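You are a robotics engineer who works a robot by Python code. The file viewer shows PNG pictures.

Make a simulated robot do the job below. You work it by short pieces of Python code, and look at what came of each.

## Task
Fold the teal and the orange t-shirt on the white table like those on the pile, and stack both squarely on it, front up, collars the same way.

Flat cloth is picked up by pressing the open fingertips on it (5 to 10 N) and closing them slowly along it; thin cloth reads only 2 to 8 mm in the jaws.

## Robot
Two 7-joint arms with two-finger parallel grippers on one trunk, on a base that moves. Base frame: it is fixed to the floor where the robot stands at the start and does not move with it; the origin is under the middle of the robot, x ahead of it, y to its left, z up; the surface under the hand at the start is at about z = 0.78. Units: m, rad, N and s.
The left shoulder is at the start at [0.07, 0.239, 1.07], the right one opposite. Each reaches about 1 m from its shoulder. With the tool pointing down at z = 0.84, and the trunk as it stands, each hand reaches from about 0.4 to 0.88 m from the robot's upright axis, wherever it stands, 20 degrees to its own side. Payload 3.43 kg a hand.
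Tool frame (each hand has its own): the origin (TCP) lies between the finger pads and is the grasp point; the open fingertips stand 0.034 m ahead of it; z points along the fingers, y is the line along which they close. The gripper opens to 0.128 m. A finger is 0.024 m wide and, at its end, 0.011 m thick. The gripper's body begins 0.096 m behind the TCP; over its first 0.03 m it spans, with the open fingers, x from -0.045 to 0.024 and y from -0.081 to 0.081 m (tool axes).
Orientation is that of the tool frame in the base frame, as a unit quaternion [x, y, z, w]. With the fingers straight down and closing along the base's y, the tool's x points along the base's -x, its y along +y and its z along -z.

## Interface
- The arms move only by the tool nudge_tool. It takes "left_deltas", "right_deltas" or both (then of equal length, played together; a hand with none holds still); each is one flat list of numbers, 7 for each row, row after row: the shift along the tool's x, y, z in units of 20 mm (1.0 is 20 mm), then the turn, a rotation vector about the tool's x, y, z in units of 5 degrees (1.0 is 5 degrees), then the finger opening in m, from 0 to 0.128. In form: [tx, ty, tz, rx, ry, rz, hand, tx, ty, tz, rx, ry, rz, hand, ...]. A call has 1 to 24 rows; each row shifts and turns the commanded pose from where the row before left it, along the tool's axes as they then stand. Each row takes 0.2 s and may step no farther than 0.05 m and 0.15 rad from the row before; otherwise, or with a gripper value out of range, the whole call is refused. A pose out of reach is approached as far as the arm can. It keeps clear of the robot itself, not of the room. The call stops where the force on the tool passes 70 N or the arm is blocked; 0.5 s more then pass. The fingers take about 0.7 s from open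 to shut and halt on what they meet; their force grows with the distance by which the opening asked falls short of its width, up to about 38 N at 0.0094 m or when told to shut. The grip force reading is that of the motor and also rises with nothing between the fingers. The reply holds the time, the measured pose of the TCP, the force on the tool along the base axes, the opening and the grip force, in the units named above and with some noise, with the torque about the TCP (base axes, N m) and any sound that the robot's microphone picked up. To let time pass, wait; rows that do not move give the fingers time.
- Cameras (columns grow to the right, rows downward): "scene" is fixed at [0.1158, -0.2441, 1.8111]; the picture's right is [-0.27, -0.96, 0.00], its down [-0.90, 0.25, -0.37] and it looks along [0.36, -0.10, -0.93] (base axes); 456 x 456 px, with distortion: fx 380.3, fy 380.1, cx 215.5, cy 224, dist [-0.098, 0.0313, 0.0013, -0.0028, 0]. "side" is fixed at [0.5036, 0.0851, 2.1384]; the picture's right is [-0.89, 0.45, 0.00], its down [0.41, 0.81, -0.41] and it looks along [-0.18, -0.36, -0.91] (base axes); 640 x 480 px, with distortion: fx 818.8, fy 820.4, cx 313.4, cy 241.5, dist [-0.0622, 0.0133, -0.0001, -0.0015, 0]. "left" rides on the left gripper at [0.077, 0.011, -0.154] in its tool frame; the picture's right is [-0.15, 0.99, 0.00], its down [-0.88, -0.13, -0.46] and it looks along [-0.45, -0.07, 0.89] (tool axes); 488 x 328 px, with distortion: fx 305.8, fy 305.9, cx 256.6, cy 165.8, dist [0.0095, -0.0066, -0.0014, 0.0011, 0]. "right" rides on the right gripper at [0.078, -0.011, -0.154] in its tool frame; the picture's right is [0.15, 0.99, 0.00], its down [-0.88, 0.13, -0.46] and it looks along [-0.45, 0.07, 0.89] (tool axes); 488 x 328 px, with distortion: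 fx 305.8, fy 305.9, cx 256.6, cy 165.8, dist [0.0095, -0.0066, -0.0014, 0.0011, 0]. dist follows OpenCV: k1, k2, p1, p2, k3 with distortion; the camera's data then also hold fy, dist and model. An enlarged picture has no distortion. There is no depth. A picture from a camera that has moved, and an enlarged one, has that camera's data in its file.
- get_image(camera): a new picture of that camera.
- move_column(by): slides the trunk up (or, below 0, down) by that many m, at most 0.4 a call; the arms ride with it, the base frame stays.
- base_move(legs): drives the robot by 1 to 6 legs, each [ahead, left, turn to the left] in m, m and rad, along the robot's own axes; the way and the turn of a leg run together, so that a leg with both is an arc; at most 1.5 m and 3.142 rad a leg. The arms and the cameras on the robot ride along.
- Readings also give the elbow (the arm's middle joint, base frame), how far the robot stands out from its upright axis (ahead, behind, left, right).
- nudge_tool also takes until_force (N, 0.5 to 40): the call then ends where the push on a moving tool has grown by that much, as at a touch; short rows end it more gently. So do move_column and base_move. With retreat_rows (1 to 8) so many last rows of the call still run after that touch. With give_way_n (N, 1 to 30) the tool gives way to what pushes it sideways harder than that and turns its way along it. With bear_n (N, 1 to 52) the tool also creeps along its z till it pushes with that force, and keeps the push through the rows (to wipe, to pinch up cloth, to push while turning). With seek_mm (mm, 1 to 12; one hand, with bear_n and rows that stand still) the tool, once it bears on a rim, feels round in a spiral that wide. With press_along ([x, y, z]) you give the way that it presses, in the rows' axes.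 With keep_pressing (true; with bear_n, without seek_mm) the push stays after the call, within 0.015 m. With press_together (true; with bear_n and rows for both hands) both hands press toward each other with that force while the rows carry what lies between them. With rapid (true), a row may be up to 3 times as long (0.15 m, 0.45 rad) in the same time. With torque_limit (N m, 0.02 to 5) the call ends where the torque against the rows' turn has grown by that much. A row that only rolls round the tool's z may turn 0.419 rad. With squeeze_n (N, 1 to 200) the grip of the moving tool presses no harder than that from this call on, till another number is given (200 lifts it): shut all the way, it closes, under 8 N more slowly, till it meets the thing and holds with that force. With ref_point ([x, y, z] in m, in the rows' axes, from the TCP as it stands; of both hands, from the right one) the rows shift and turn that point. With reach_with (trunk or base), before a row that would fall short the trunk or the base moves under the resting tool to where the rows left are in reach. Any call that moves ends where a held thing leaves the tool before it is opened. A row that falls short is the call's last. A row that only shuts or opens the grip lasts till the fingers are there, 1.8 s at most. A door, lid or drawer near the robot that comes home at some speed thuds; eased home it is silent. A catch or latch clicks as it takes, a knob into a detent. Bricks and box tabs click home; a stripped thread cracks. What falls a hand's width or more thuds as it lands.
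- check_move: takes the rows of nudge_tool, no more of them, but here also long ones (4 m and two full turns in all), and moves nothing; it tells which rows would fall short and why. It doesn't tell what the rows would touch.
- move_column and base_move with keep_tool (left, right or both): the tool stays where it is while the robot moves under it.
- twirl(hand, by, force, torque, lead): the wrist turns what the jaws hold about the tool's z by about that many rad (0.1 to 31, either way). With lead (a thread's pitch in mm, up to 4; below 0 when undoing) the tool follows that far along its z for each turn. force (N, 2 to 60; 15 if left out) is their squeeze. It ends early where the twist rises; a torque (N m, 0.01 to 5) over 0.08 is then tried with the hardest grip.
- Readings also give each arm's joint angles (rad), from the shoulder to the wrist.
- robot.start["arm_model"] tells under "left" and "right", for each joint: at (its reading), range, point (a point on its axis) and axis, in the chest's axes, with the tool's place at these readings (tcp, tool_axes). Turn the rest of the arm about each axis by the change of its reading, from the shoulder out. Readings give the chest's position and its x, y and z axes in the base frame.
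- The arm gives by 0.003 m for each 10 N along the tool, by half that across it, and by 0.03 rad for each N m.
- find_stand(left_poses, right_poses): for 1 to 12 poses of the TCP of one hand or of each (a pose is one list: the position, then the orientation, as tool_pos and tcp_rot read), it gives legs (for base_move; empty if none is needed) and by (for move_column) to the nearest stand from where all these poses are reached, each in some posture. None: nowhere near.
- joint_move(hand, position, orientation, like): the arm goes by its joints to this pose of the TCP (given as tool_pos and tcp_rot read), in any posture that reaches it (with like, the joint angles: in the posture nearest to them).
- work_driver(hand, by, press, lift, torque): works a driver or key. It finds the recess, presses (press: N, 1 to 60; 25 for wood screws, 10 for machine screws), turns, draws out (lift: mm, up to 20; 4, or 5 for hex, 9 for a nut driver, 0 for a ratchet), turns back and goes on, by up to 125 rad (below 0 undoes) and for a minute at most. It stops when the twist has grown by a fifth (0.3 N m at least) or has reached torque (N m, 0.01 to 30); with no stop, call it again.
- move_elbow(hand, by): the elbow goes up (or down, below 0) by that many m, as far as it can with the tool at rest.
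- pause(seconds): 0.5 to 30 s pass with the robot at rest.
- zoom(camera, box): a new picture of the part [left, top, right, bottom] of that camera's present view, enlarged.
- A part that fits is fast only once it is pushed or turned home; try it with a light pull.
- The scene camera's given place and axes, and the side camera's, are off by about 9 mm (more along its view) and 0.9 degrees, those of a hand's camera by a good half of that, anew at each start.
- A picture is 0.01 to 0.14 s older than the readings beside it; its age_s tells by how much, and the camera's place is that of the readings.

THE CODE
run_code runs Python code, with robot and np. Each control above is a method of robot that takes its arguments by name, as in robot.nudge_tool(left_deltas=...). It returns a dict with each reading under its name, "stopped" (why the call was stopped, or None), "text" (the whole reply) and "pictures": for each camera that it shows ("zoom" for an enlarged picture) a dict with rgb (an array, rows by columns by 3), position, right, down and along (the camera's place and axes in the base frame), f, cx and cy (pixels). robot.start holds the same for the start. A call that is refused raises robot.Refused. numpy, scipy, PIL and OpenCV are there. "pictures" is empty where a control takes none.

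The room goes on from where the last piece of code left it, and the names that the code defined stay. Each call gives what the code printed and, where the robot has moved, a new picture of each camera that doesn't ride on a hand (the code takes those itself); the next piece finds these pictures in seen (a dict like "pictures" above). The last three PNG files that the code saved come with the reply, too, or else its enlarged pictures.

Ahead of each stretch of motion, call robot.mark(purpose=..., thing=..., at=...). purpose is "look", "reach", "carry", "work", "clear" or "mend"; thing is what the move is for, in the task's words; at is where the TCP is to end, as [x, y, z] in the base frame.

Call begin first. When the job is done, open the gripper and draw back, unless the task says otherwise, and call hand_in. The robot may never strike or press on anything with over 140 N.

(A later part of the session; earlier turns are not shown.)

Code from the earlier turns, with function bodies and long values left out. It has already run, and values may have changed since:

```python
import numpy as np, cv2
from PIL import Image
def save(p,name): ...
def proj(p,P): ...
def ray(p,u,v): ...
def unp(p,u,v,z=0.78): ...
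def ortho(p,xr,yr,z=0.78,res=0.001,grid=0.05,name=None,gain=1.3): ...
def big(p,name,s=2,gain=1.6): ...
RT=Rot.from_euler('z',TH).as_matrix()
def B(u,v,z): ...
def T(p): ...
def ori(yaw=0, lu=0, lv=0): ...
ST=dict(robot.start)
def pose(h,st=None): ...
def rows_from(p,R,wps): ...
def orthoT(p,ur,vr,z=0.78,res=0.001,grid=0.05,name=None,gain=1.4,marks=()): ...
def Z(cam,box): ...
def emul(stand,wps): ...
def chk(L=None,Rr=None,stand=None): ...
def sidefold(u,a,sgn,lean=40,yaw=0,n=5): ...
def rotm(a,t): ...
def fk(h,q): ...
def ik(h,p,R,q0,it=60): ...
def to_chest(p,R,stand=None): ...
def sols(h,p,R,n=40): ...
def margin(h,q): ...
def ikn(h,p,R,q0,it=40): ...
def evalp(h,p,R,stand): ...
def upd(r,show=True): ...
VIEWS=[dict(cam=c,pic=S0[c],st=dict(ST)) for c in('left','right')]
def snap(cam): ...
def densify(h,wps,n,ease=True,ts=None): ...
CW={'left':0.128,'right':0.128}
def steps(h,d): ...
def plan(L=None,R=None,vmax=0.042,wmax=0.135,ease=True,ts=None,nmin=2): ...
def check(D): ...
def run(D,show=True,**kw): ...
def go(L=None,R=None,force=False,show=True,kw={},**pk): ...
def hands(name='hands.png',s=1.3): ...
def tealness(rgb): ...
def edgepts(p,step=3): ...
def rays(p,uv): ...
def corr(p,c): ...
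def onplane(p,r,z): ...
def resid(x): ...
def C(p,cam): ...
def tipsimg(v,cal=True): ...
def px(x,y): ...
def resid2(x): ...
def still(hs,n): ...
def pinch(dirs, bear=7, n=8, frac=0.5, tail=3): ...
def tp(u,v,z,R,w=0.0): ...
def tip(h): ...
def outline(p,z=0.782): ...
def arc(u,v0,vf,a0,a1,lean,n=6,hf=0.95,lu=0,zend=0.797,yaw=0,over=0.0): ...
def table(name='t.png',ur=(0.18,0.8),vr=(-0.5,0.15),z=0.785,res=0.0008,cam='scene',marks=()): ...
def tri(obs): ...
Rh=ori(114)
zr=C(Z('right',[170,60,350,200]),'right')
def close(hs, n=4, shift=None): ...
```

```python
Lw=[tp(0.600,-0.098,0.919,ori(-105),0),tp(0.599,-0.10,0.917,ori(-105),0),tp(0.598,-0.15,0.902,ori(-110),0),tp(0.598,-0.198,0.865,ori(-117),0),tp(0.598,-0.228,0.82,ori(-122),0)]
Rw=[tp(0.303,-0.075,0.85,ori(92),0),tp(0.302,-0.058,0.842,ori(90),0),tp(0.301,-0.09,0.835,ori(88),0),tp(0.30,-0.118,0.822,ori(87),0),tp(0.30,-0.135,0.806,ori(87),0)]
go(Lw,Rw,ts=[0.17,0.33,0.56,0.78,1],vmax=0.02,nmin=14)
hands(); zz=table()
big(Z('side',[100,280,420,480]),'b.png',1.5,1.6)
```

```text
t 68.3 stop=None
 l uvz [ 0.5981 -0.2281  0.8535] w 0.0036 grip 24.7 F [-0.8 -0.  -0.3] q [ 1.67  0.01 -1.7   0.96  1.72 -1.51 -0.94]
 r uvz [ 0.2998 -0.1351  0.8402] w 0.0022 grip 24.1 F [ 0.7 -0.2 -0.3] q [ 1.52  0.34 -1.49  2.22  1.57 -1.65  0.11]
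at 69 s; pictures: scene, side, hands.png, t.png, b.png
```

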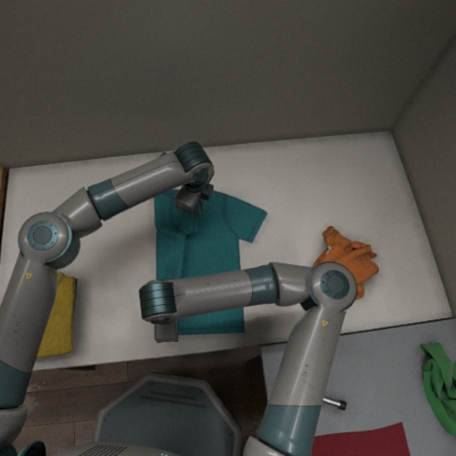

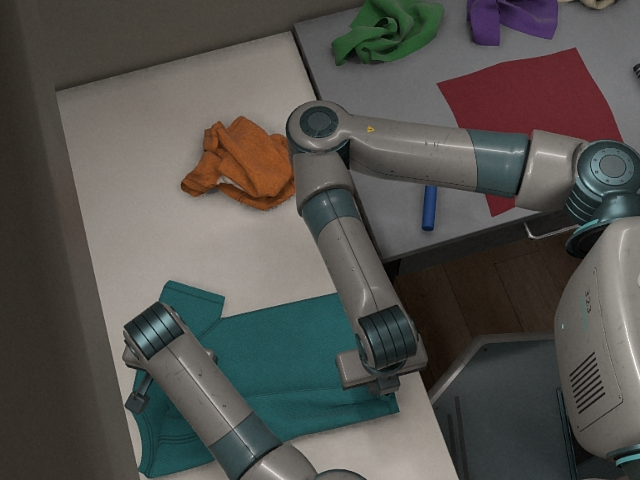

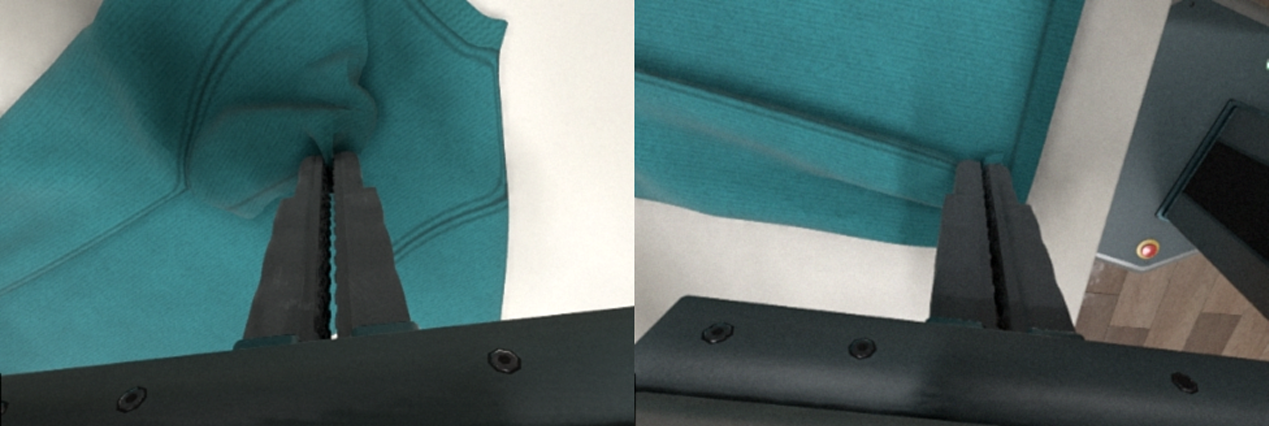

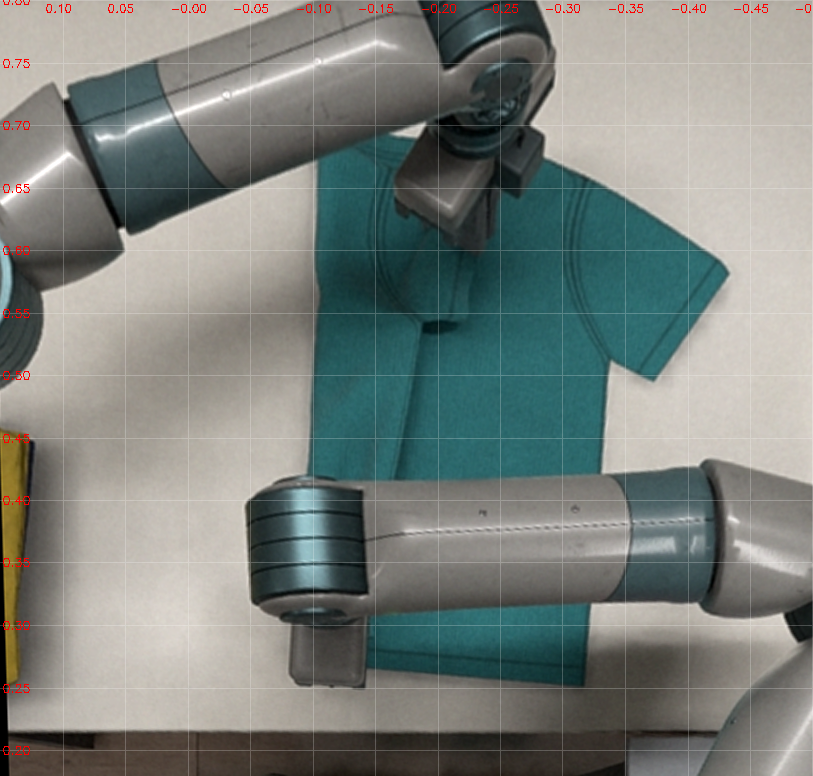

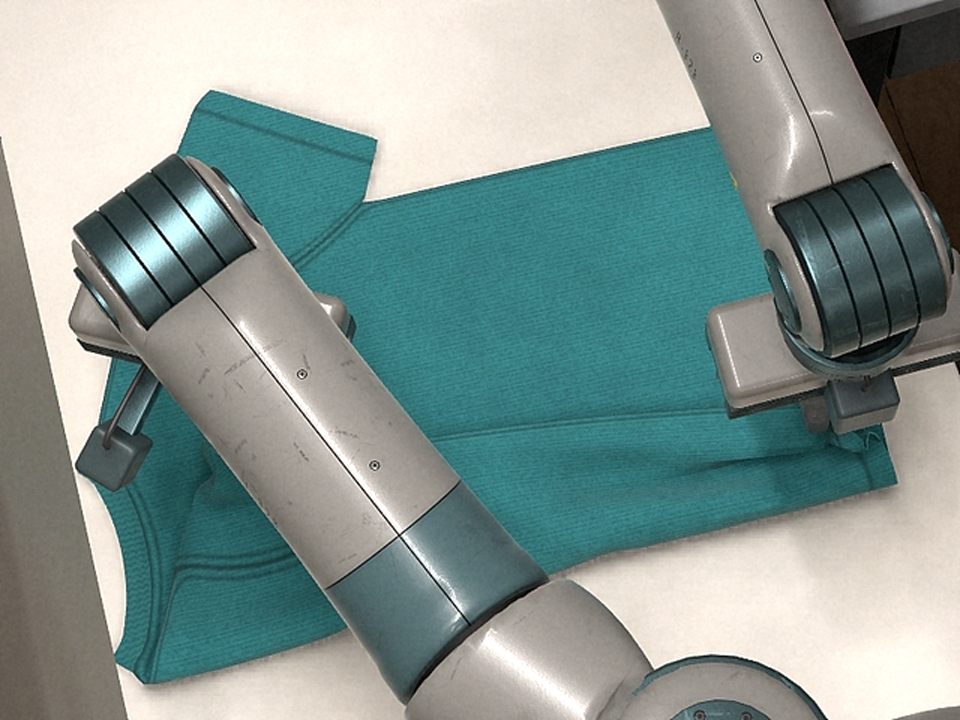

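```python
zs=C(Z('side',[100,260,430,480]),'side')
orthoT(zs,(0.2,0.75),(-0.48,0.0),z=0.784,res=0.0007,name='a.png',marks=[tip('left'),tip('right')],gain=1.6)
big(Z('right',[170,60,370,220]),'b.png',1.7,1.9)
big(Z('left',[120,0,370,200]),'c.png',1.7,1.9)
```

```text
at 69 s; pictures: a.png, b.png, c.png
```

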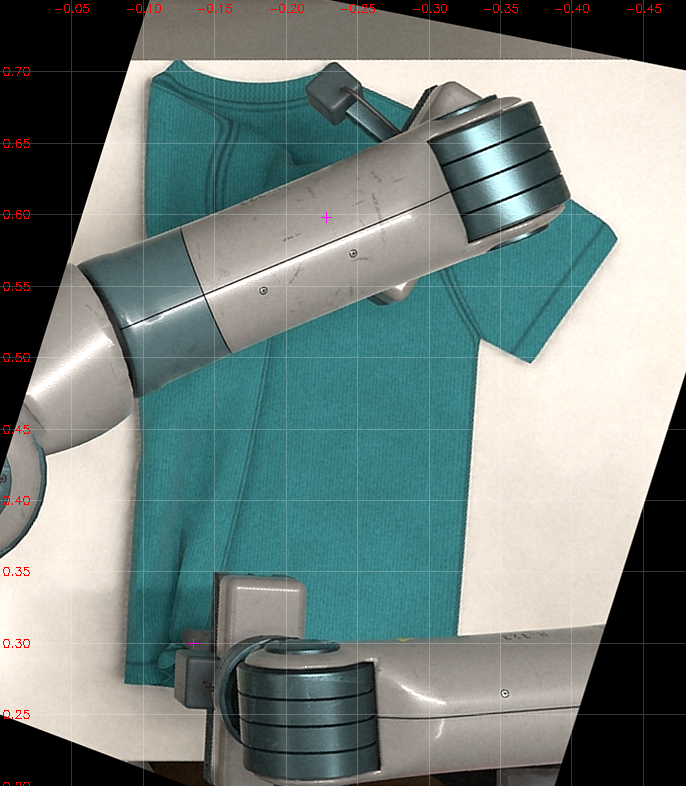

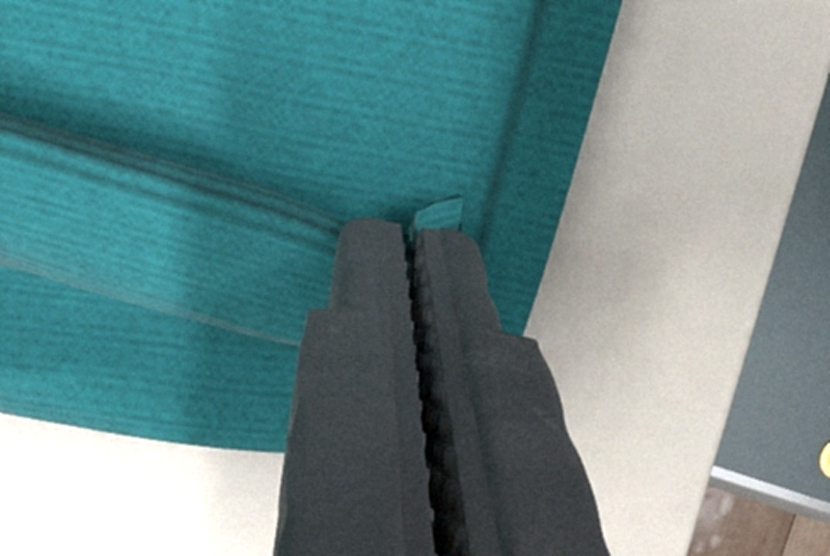

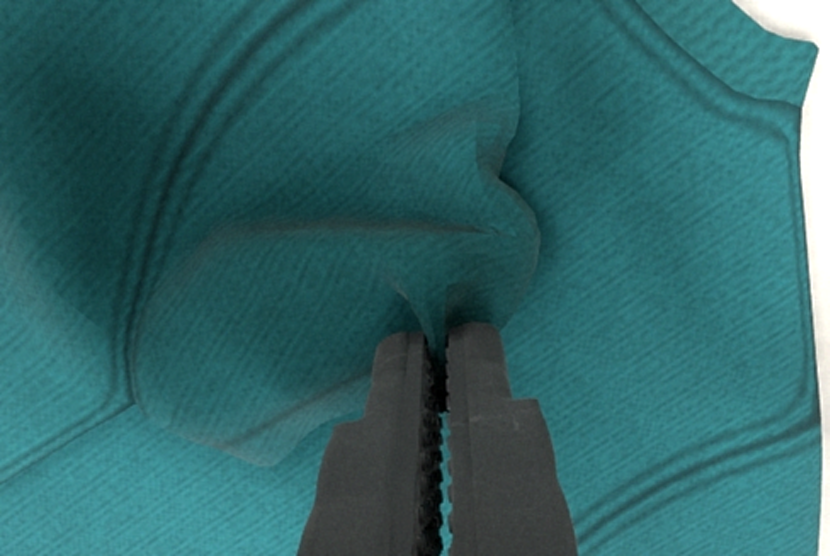

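```python
robot.mark(purpose='mend',thing='teal t-shirt: open the left flap to fold it again',at=list(B(0.597,0.02,0.88)))
Lw=[tp(0.588,-0.19,0.898,ori(-115),0),tp(0.59,-0.102,0.932,ori(-100,0,5),0),tp(0.594,-0.03,0.912,ori(-90,0,10),0),tp(0.597,0.025,0.85,ori(-85,0,15),0)]
Rw=[tp(0.302,-0.118,0.842,ori(87),0),tp(0.303,-0.086,0.854,ori(86),0),tp(0.305,-0.052,0.844,ori(86,0,5),0),tp(0.306,-0.027,0.812,ori(86,0,10),0)]
go(Lw,Rw,ts=[0.25,0.52,0.77,1],vmax=0.025,nmin=14)
hands(); zz=table()
big(Z('side',[100,280,440,480]),'b.png',1.5,1.6)
```

```text
t 74.2 stop=None
 l uvz [0.5978 0.0337 0.8827] w 0.0036 grip 23.8 F [-1.6 -0.7 -0.4] q [ 1.69  0.75 -1.63  1.62  1.77 -1.35 -0.38]
 r uvz [ 0.3067 -0.0204  0.8451] w 0.0022 grip 23.6 F [-0.6 -0.3 -0.4] q [ 1.65 -0.04 -1.61  1.98  1.66 -1.67  0.27]
at 74 s; pictures: scene, side, hands.png, t.png, b.png
```

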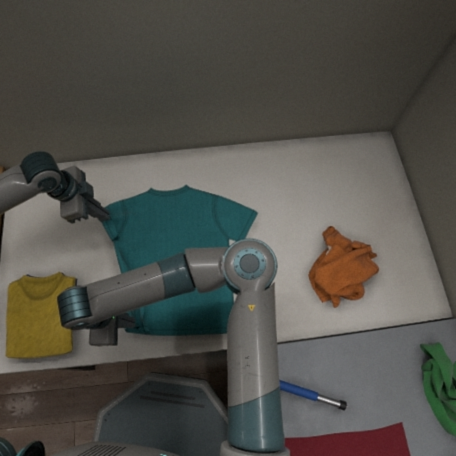

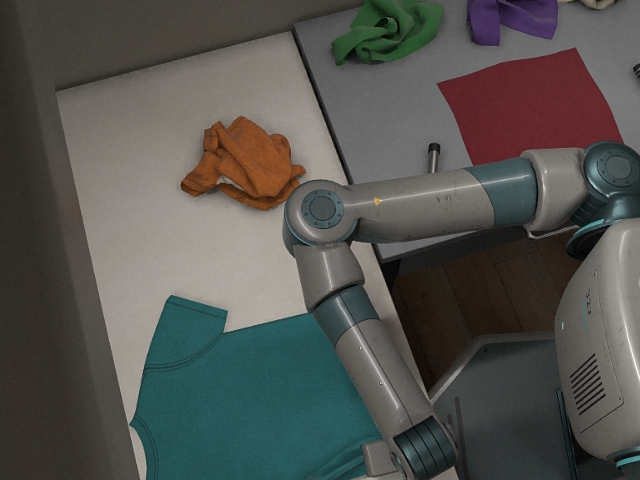

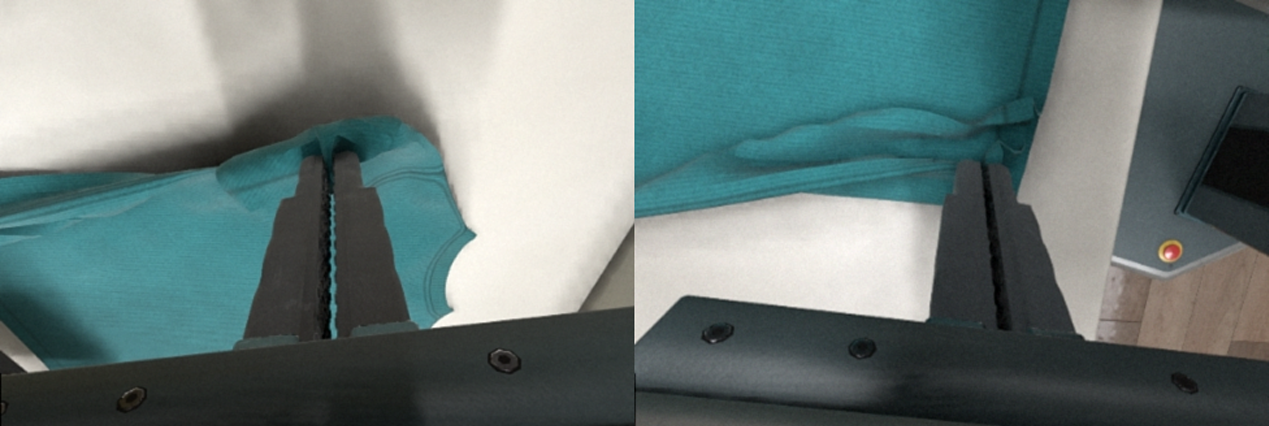

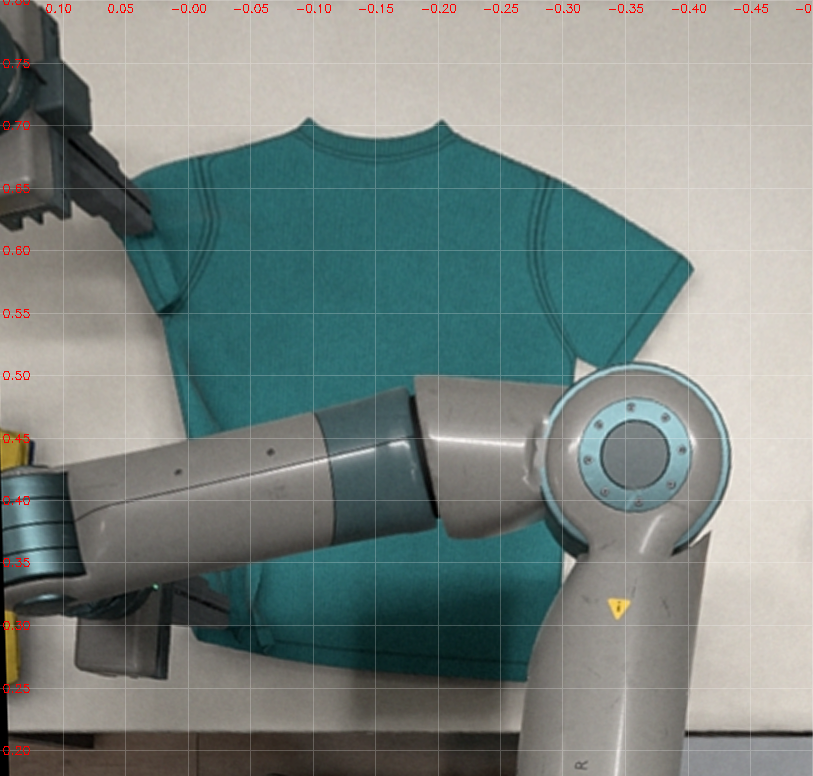

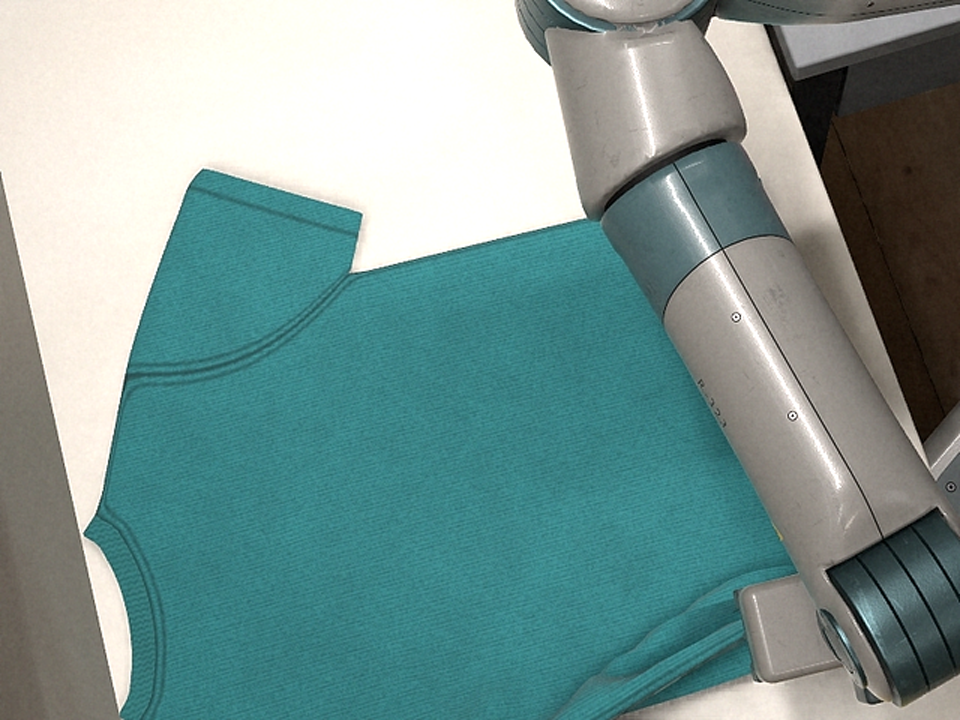

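```python
robot.mark(purpose='work',thing='teal t-shirt: fold the left side in',at=list(B(0.59,-0.205,0.83)))
Lw=[tp(0.595,-0.03,0.862,ori(-92,0,5),0),tp(0.592,-0.11,0.858,ori(-105,0,0),0),tp(0.588,-0.18,0.825,ori(-120,0,-5),0)]
Rw=[tp(0.305,-0.05,0.814,ori(86,0,5),0),tp(0.303,-0.075,0.812,ori(86,0,0),0),tp(0.302,-0.095,0.803,ori(86,0,-8),0)]
go(Lw,Rw,ts=[0.3,0.65,1],vmax=0.022,nmin=10)
hands(); zz=table()
zs=C(Z('side',[100,260,440,480]),'side')
orthoT(zs,(0.2,0.75),(-0.48,0.05),z=0.784,res=0.0007,name='a.png',marks=[tip('left'),tip('right')],gain=1.6)
```

```text
t 78.4 stop=None
 l uvz [ 0.588  -0.1849  0.8591] w 0.0036 grip 24.2 F [-0.1 -0.4  0.4] q [ 1.69  0.08 -1.73  1.09  1.71 -1.58 -0.86]
 r uvz [ 0.3024 -0.1016  0.8368] w 0.0022 grip 23.9 F [0.6 0.3 0.7] q [ 1.54  0.34 -1.52  2.22  1.55 -1.48  0.12]
at 79 s; pictures: scene, side, hands.png, t.png, a.png
```

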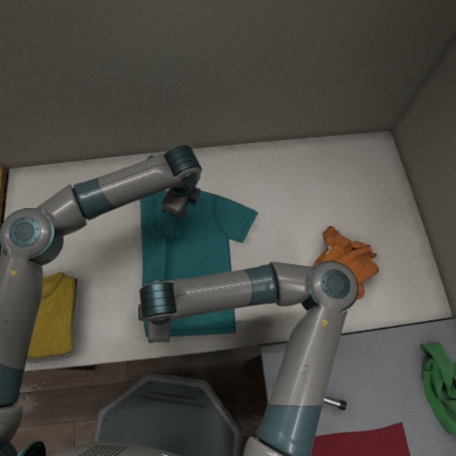

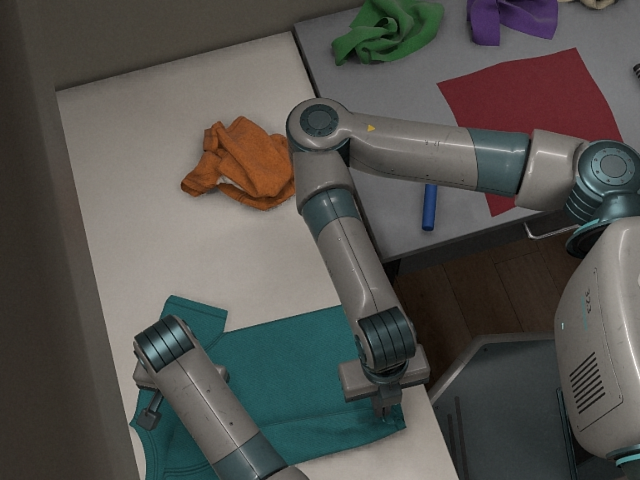

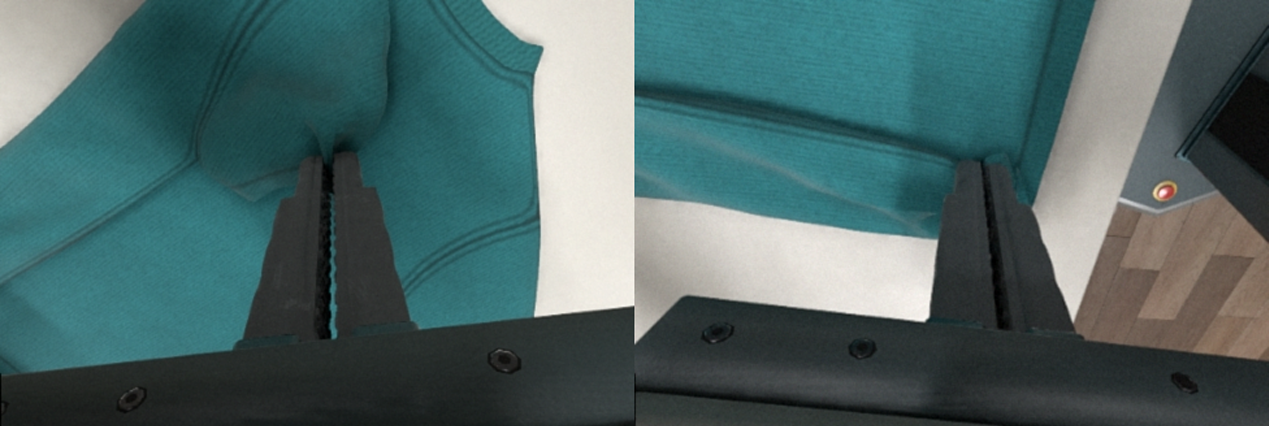

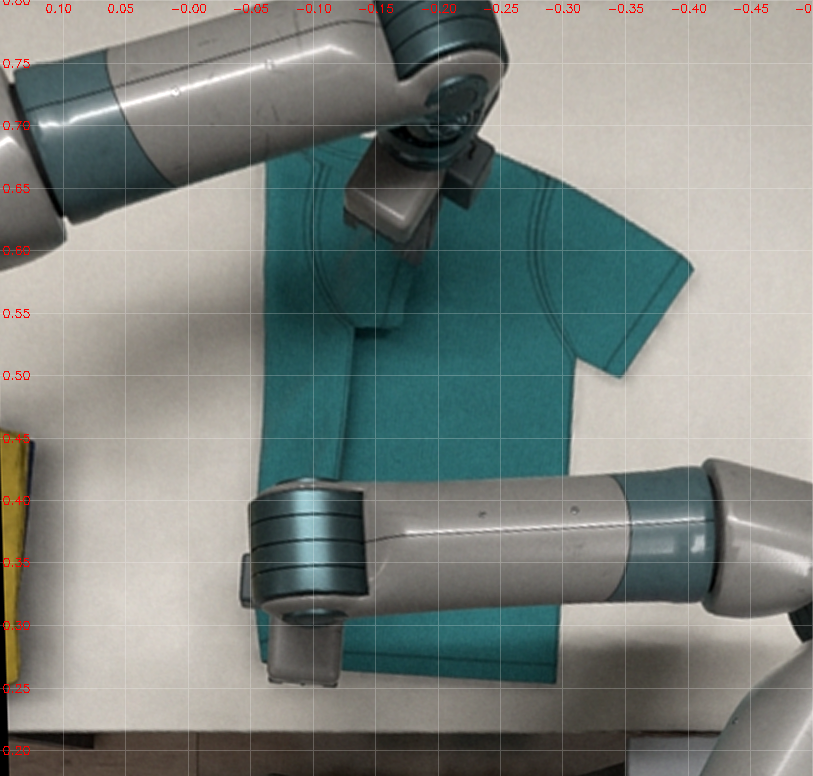

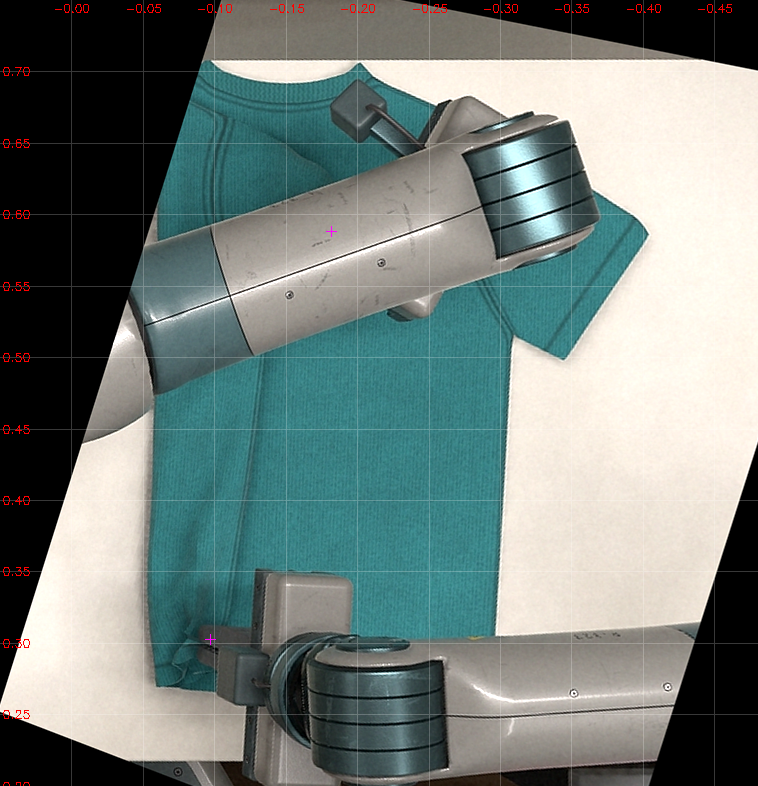

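```python
Rl=ori(-123,0,-5); Rr=ori(86,0,-8)
go([tp(0.586,-0.197,0.799,Rl,0)],[tp(0.299,-0.095,0.798,Rr,0)],vmax=0.012,show=False)
robot.mark(purpose='clear',thing='teal t-shirt',at=list(B(0.55,-0.15,0.93)))
go([tp(0.586,-0.197,0.801,Rl,0.03),tp(0.586,-0.198,0.85,Rl,0.034),tp(0.54,-0.09,0.93,ori(-100,0,10),0.03)],
   [tp(0.299,-0.095,0.80,Rr,0.03),tp(0.299,-0.098,0.85,Rr,0.034),tp(0.47,-0.38,0.90,ori(90,0,-20),0.03)],ts=[0.22,0.42,1],nmin=14)
hands(); zz=table()
```

```text
t 90.2 stop=None
 l uvz [ 0.5401 -0.0839  0.9641] w 0.0306 grip 0.0 F [-1.3 -0.2 -0.4] q [ 1.82  0.5  -1.6   1.62  1.83 -1.48 -0.37]
 r uvz [ 0.4698 -0.3918  0.9305] w 0.0313 grip 0.2 F [1.  0.2 0.1] q [ 1.54  0.76 -1.29  1.53  1.84 -1.65 -1.  ]
at 90 s; pictures: scene, side, hands.png, t.png
```

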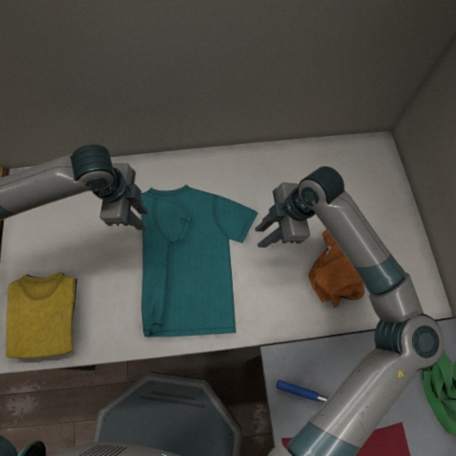

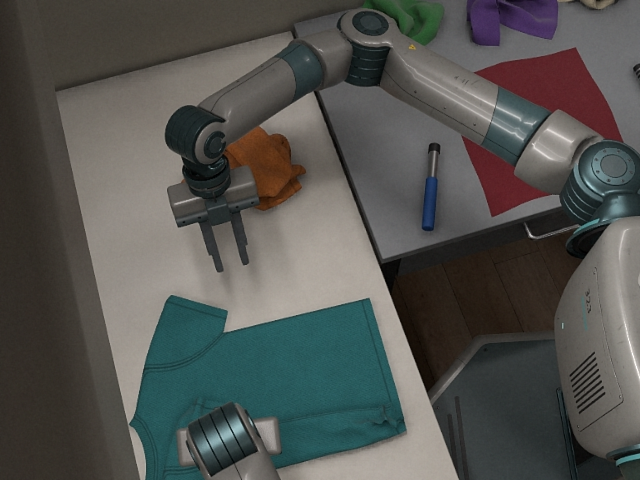

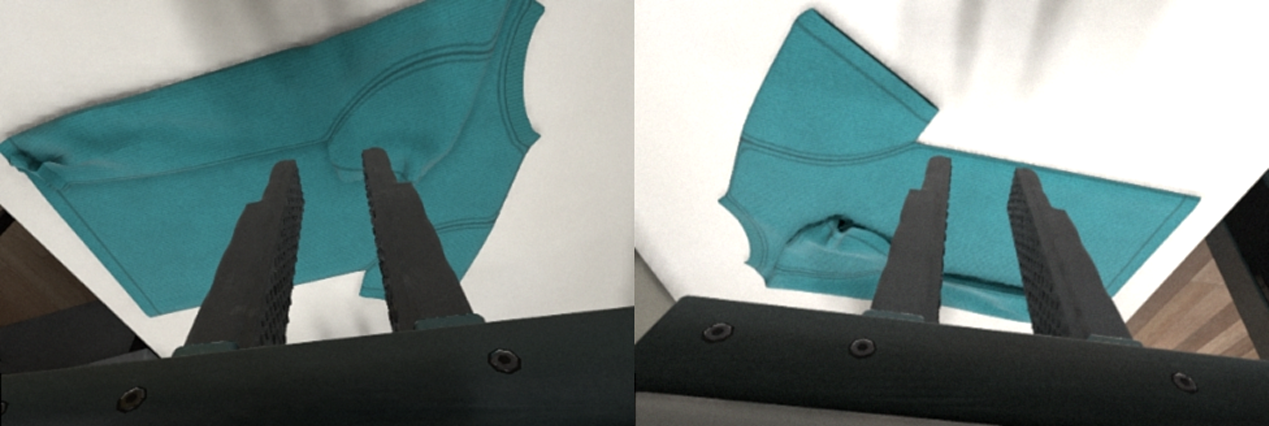

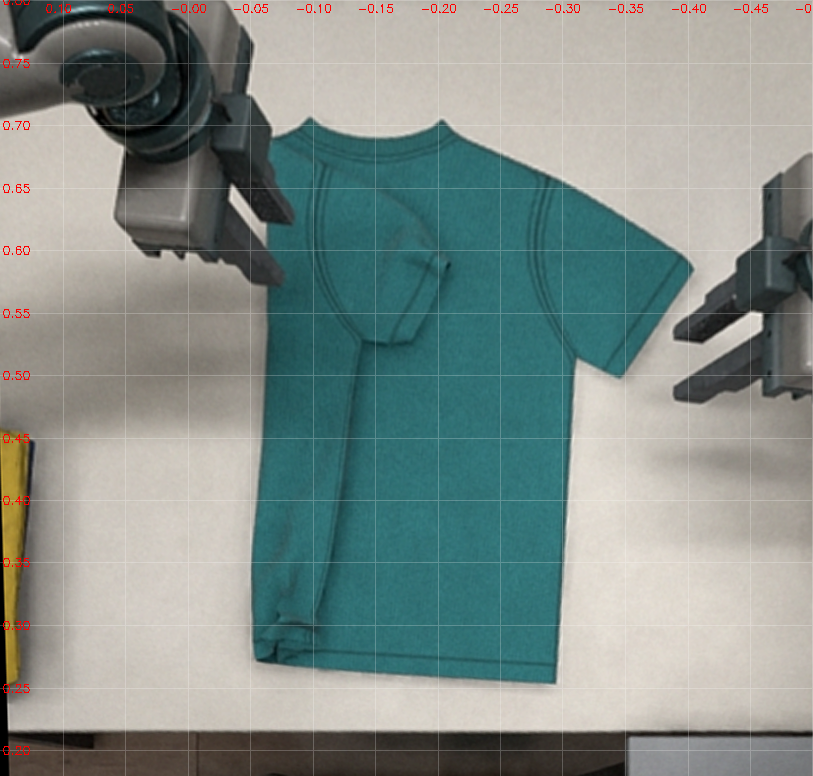

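```python
Ry=ori(-3)
robot.mark(purpose='reach',thing='teal t-shirt, right sleeve and hem corner',at=list(B(0.586,-0.378,0.82)))
go([tp(0.40,-0.17,0.90,ori(-50,0,5),0.03),tp(0.272,-0.27,0.835,Ry,0.028),tp(0.270,-0.273,0.792,Ry,0.028)],
   [tp(0.55,-0.385,0.88,ori(42,0,-10),0.03),tp(0.586,-0.378,0.83,Ry,0.028),tp(0.586,-0.378,0.792,Ry,0.028)],ts=[0.42,0.85,1],nmin=14)
pl,pr=hands()
a=orthoT(C(pl,'left'),(0.21,0.33),(-0.33,-0.21),z=0.783,res=0.0003,grid=0.02,gain=2,marks=[tip('left')])
b=orthoT(C(pr,'right'),(0.52,0.64),(-0.44,-0.32),z=0.783,res=0.0003,grid=0.02,gain=2,marks=[tip('right')])
Image.fromarray(np.hstack([a[:400,:400],b[:400,:400]])).save('a.png')
```

```text
t 95.6 stop=None
 l uvz [ 0.2703 -0.272   0.8268] w 0.0277 grip 0.0 F [-0.3 -0.4 -0.2] q [ 1.88 -0.14 -1.87  1.8   1.8  -1.18  2.04]
 r uvz [ 0.586  -0.3775  0.8261] w 0.0281 grip 0.1 F [-0.6 -0.1  0.3] q [ 1.56  0.42 -1.57  1.14  1.57 -1.56  0.52]
at 96 s; pictures: scene, side, hands.png, a.png
```

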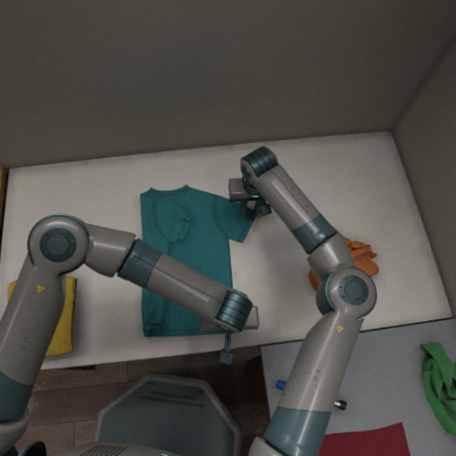

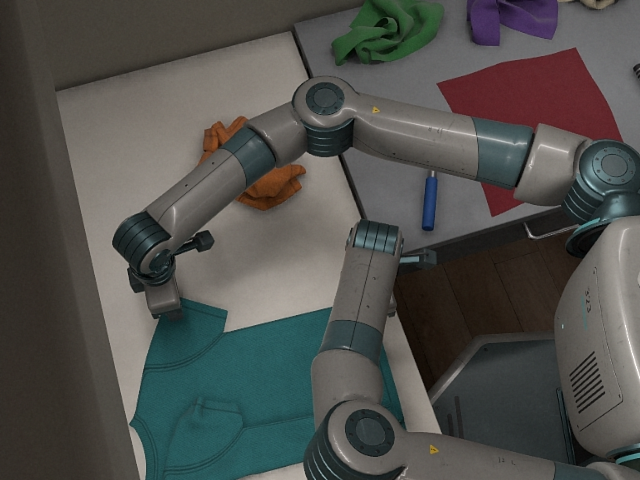

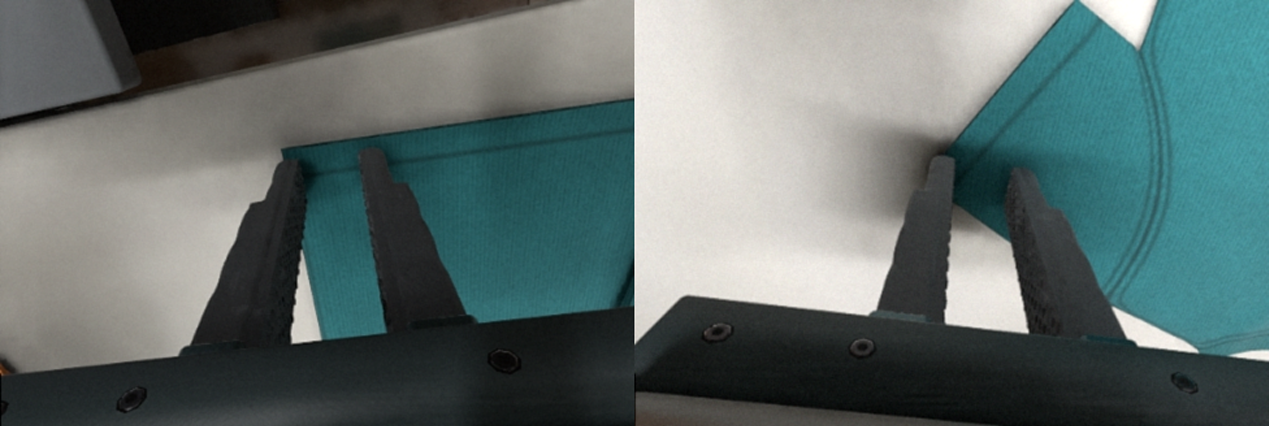

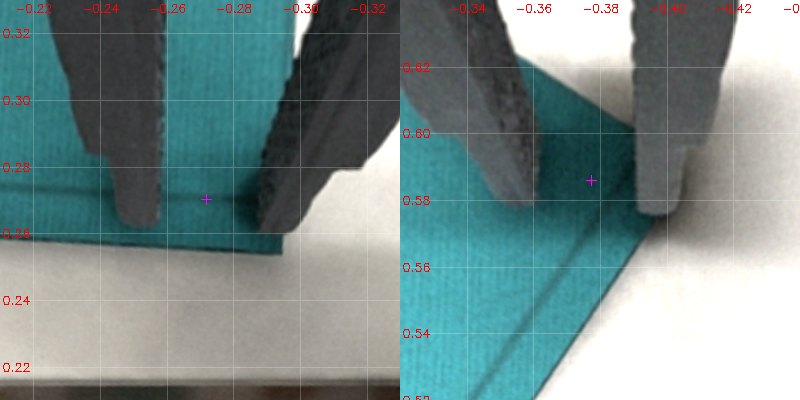

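```python
def pinch(dirs,bear=7,n=6,frac=0.5,pre=6,delay=1,tail=3):
    kw={}
    for h,dv in dirs.items():
        p,R=pose(h); w0=CW[h]; rows=[0,0,0,0,0,0,w0]*pre
        sh=np.zeros(3) if dv is None else R.T@(RT@np.array(dv,float))*(w0-0.004)*frac/n/0.02
        sh[2]=0
        for i in range(n+delay+tail):
            w=w0 if i<delay else max(0,w0*(1-(i-delay+1)/n))
            rows+=list(map(float,sh if i<n else np.zeros(3)))+[0,0,0,float(w)]
        kw[h+'_deltas']=rows
    r=upd(robot.nudge_tool(**kw,bear_n=bear))
    for h in dirs: CW[h]=0.0
    return r
robot.mark(purpose='work',thing='teal t-shirt: pinch the right side',at=list(B(0.586,-0.366,0.816)))
r=pinch({'left':(0.05,1,0),'right':(0.05,1,0)},pre=7)
hands(); zz=table()
```

```text
t 103.9 stop=None
 l uvz [ 0.2706 -0.2608  0.8166] w 0.0047 grip 10.6 F [ 0.3 -1.   6.9] q [ 1.86 -0.12 -1.89  1.83  1.78 -1.17  2.06]
 r uvz [ 0.587  -0.3656  0.8164] w 0.0000 grip 29.9 F [-0.7 -0.9  7.1] q [ 1.55  0.4  -1.56  1.14  1.54 -1.56  0.54]
at 104 s; pictures: scene, side, hands.png, t.png
```

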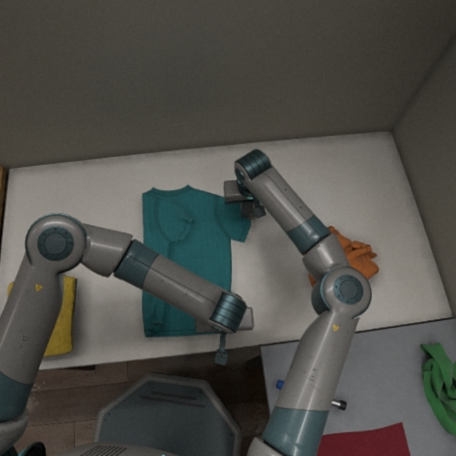

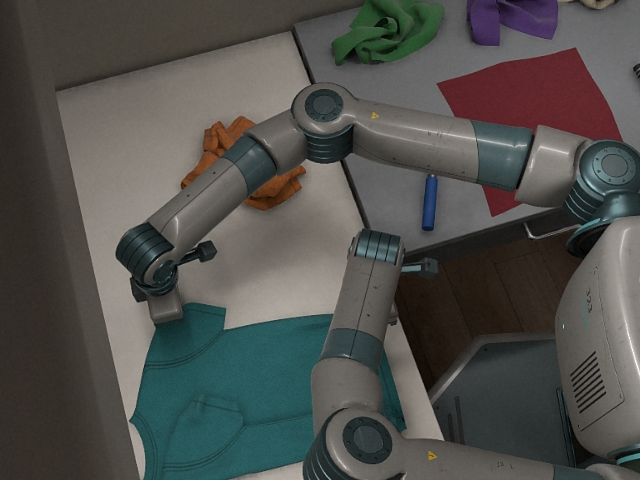

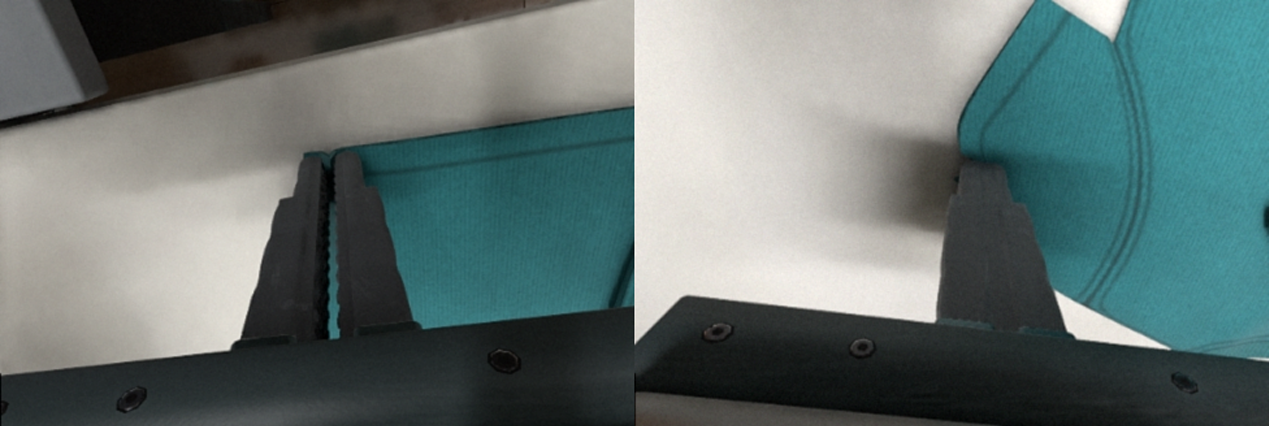

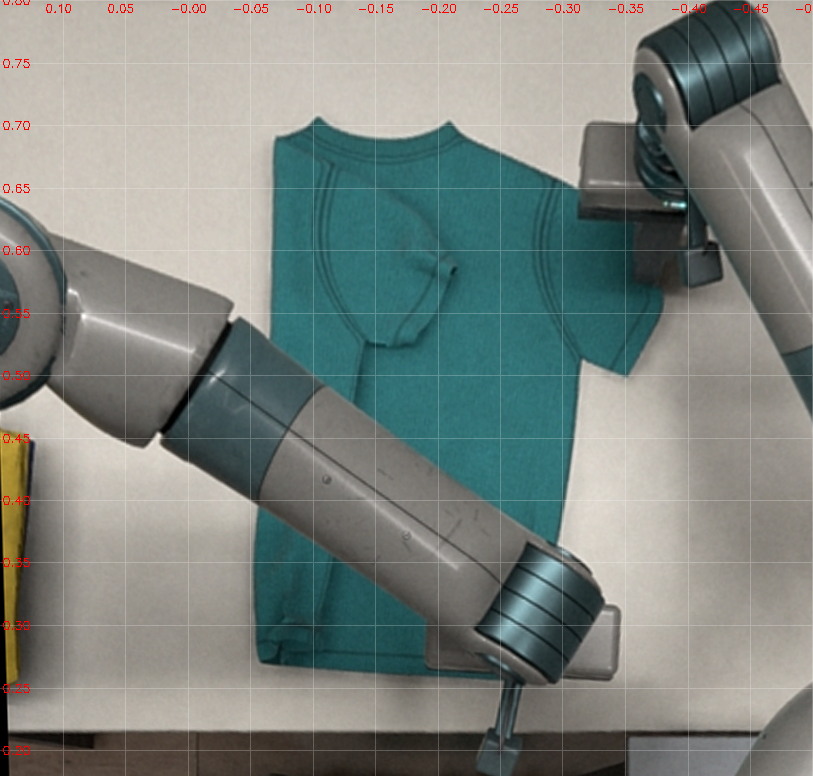

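```python
robot.mark(purpose='work',thing='teal t-shirt: fold the right side in',at=list(B(0.598,-0.11,0.83)))
go([tp(0.271,-0.257,0.796,ori(-3,0,6),0)],[tp(0.588,-0.355,0.815,ori(-3,0,3),0)],vmax=0.012)
hands()
big(Z('side',[120,250,260,370]),'b.png',1.3,1.6)
```

```text
t 105.4 stop=None
 l uvz [ 0.2708 -0.253   0.8265] w 0.0047 grip 11.0 F [-0.6 -0.3 -0.3] q [ 1.87 -0.05 -1.87  1.94  1.69 -1.09  2.13]
 r uvz [ 0.588  -0.3529  0.8453] w 0.0000 grip 29.8 F [-0.4 -0.3  0. ] q [ 1.59  0.37 -1.56  1.15  1.54 -1.62  0.58]
  off left [-0.0002  0.0005 -0.0033] 0.3
  off right [ 0.      0.0003 -0.0037] 0.4
at 105 s; pictures: scene, side, hands.png, b.png
```

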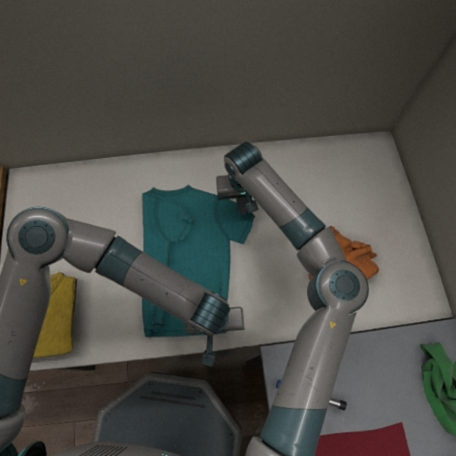

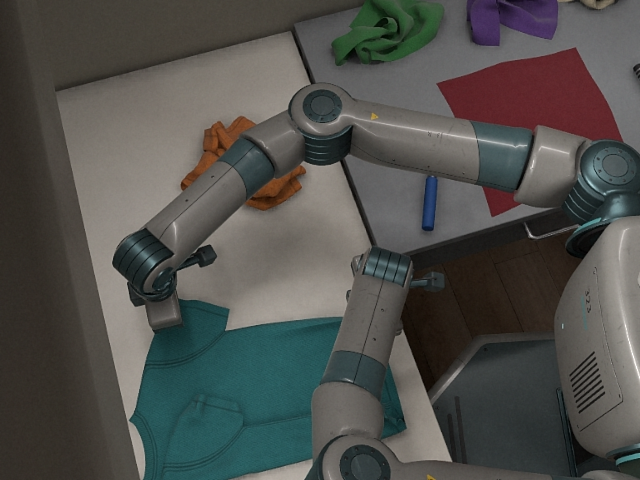

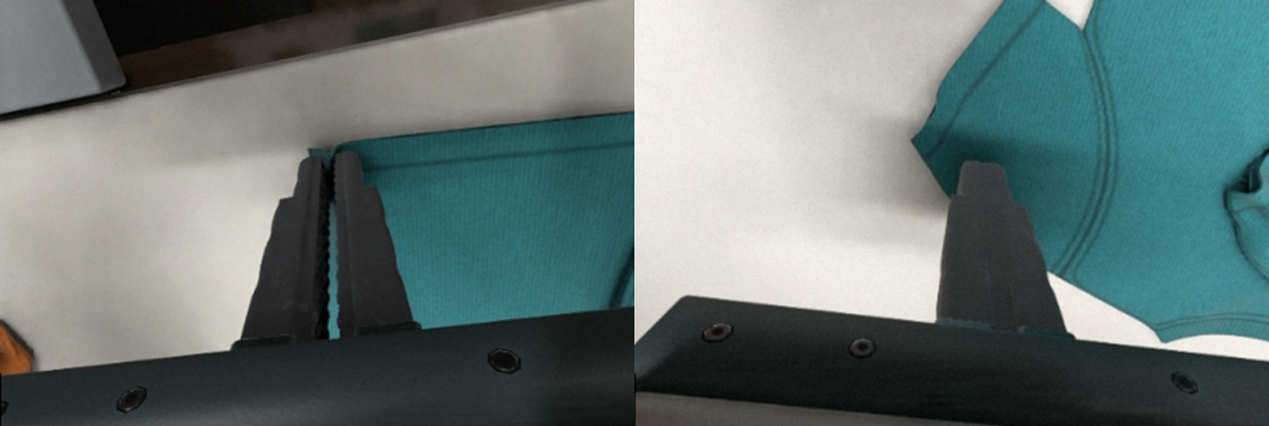

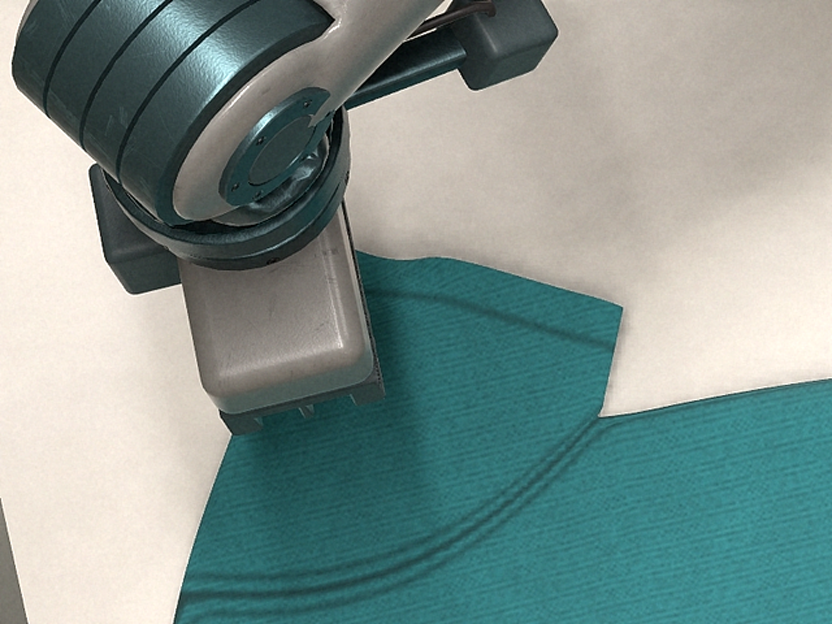

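```python
pr=C(VIEWS[-1]['pic'],'right')
print(T(unp(pr,(912-634)/1.3,140/1.3,0.783)))
robot.mark(purpose='mend',thing='teal t-shirt: pinch the right sleeve again',at=list(B(0.587,-0.372,0.816)))
go(R=[tp(0.587,-0.370,0.803,Ry,0.04),tp(0.587,-0.372,0.790,Ry,0.04)],ts=[0.65,1],nmin=5)
r=pinch({'right':(0.05,1,0)},pre=6,n=7,delay=0,tail=4)
hands()
```

```text
[ 0.57748136 -0.39418831  0.783     ]
t 106.8 stop=None
 l uvz [ 0.271  -0.2527  0.8262] w 0.0047 grip 11.0 F [-0.4 -0.3 -0.2] q [ 1.87 -0.05 -1.87  1.94  1.69 -1.09  2.13]
 r uvz [ 0.5869 -0.3722  0.8245] w 0.0382 grip 0.0 F [-0.5  0.   0.6] q [ 1.55  0.41 -1.54  1.14  1.54 -1.58  0.53]
t 110.4 stop=None
 l uvz [ 0.2708 -0.2528  0.8263] w 0.0047 grip 11.0 F [-0.7 -0.5 -0.4] q [ 1.87 -0.05 -1.87  1.94  1.69 -1.09  2.13]
 r uvz [ 0.588  -0.3542  0.8162] w 0.0036 grip 34.7 F [-0.4 -2.6  7.5] q [ 1.53  0.39 -1.54  1.14  1.53 -1.57  0.56]
at 110 s; pictures: scene, side, hands.png
```

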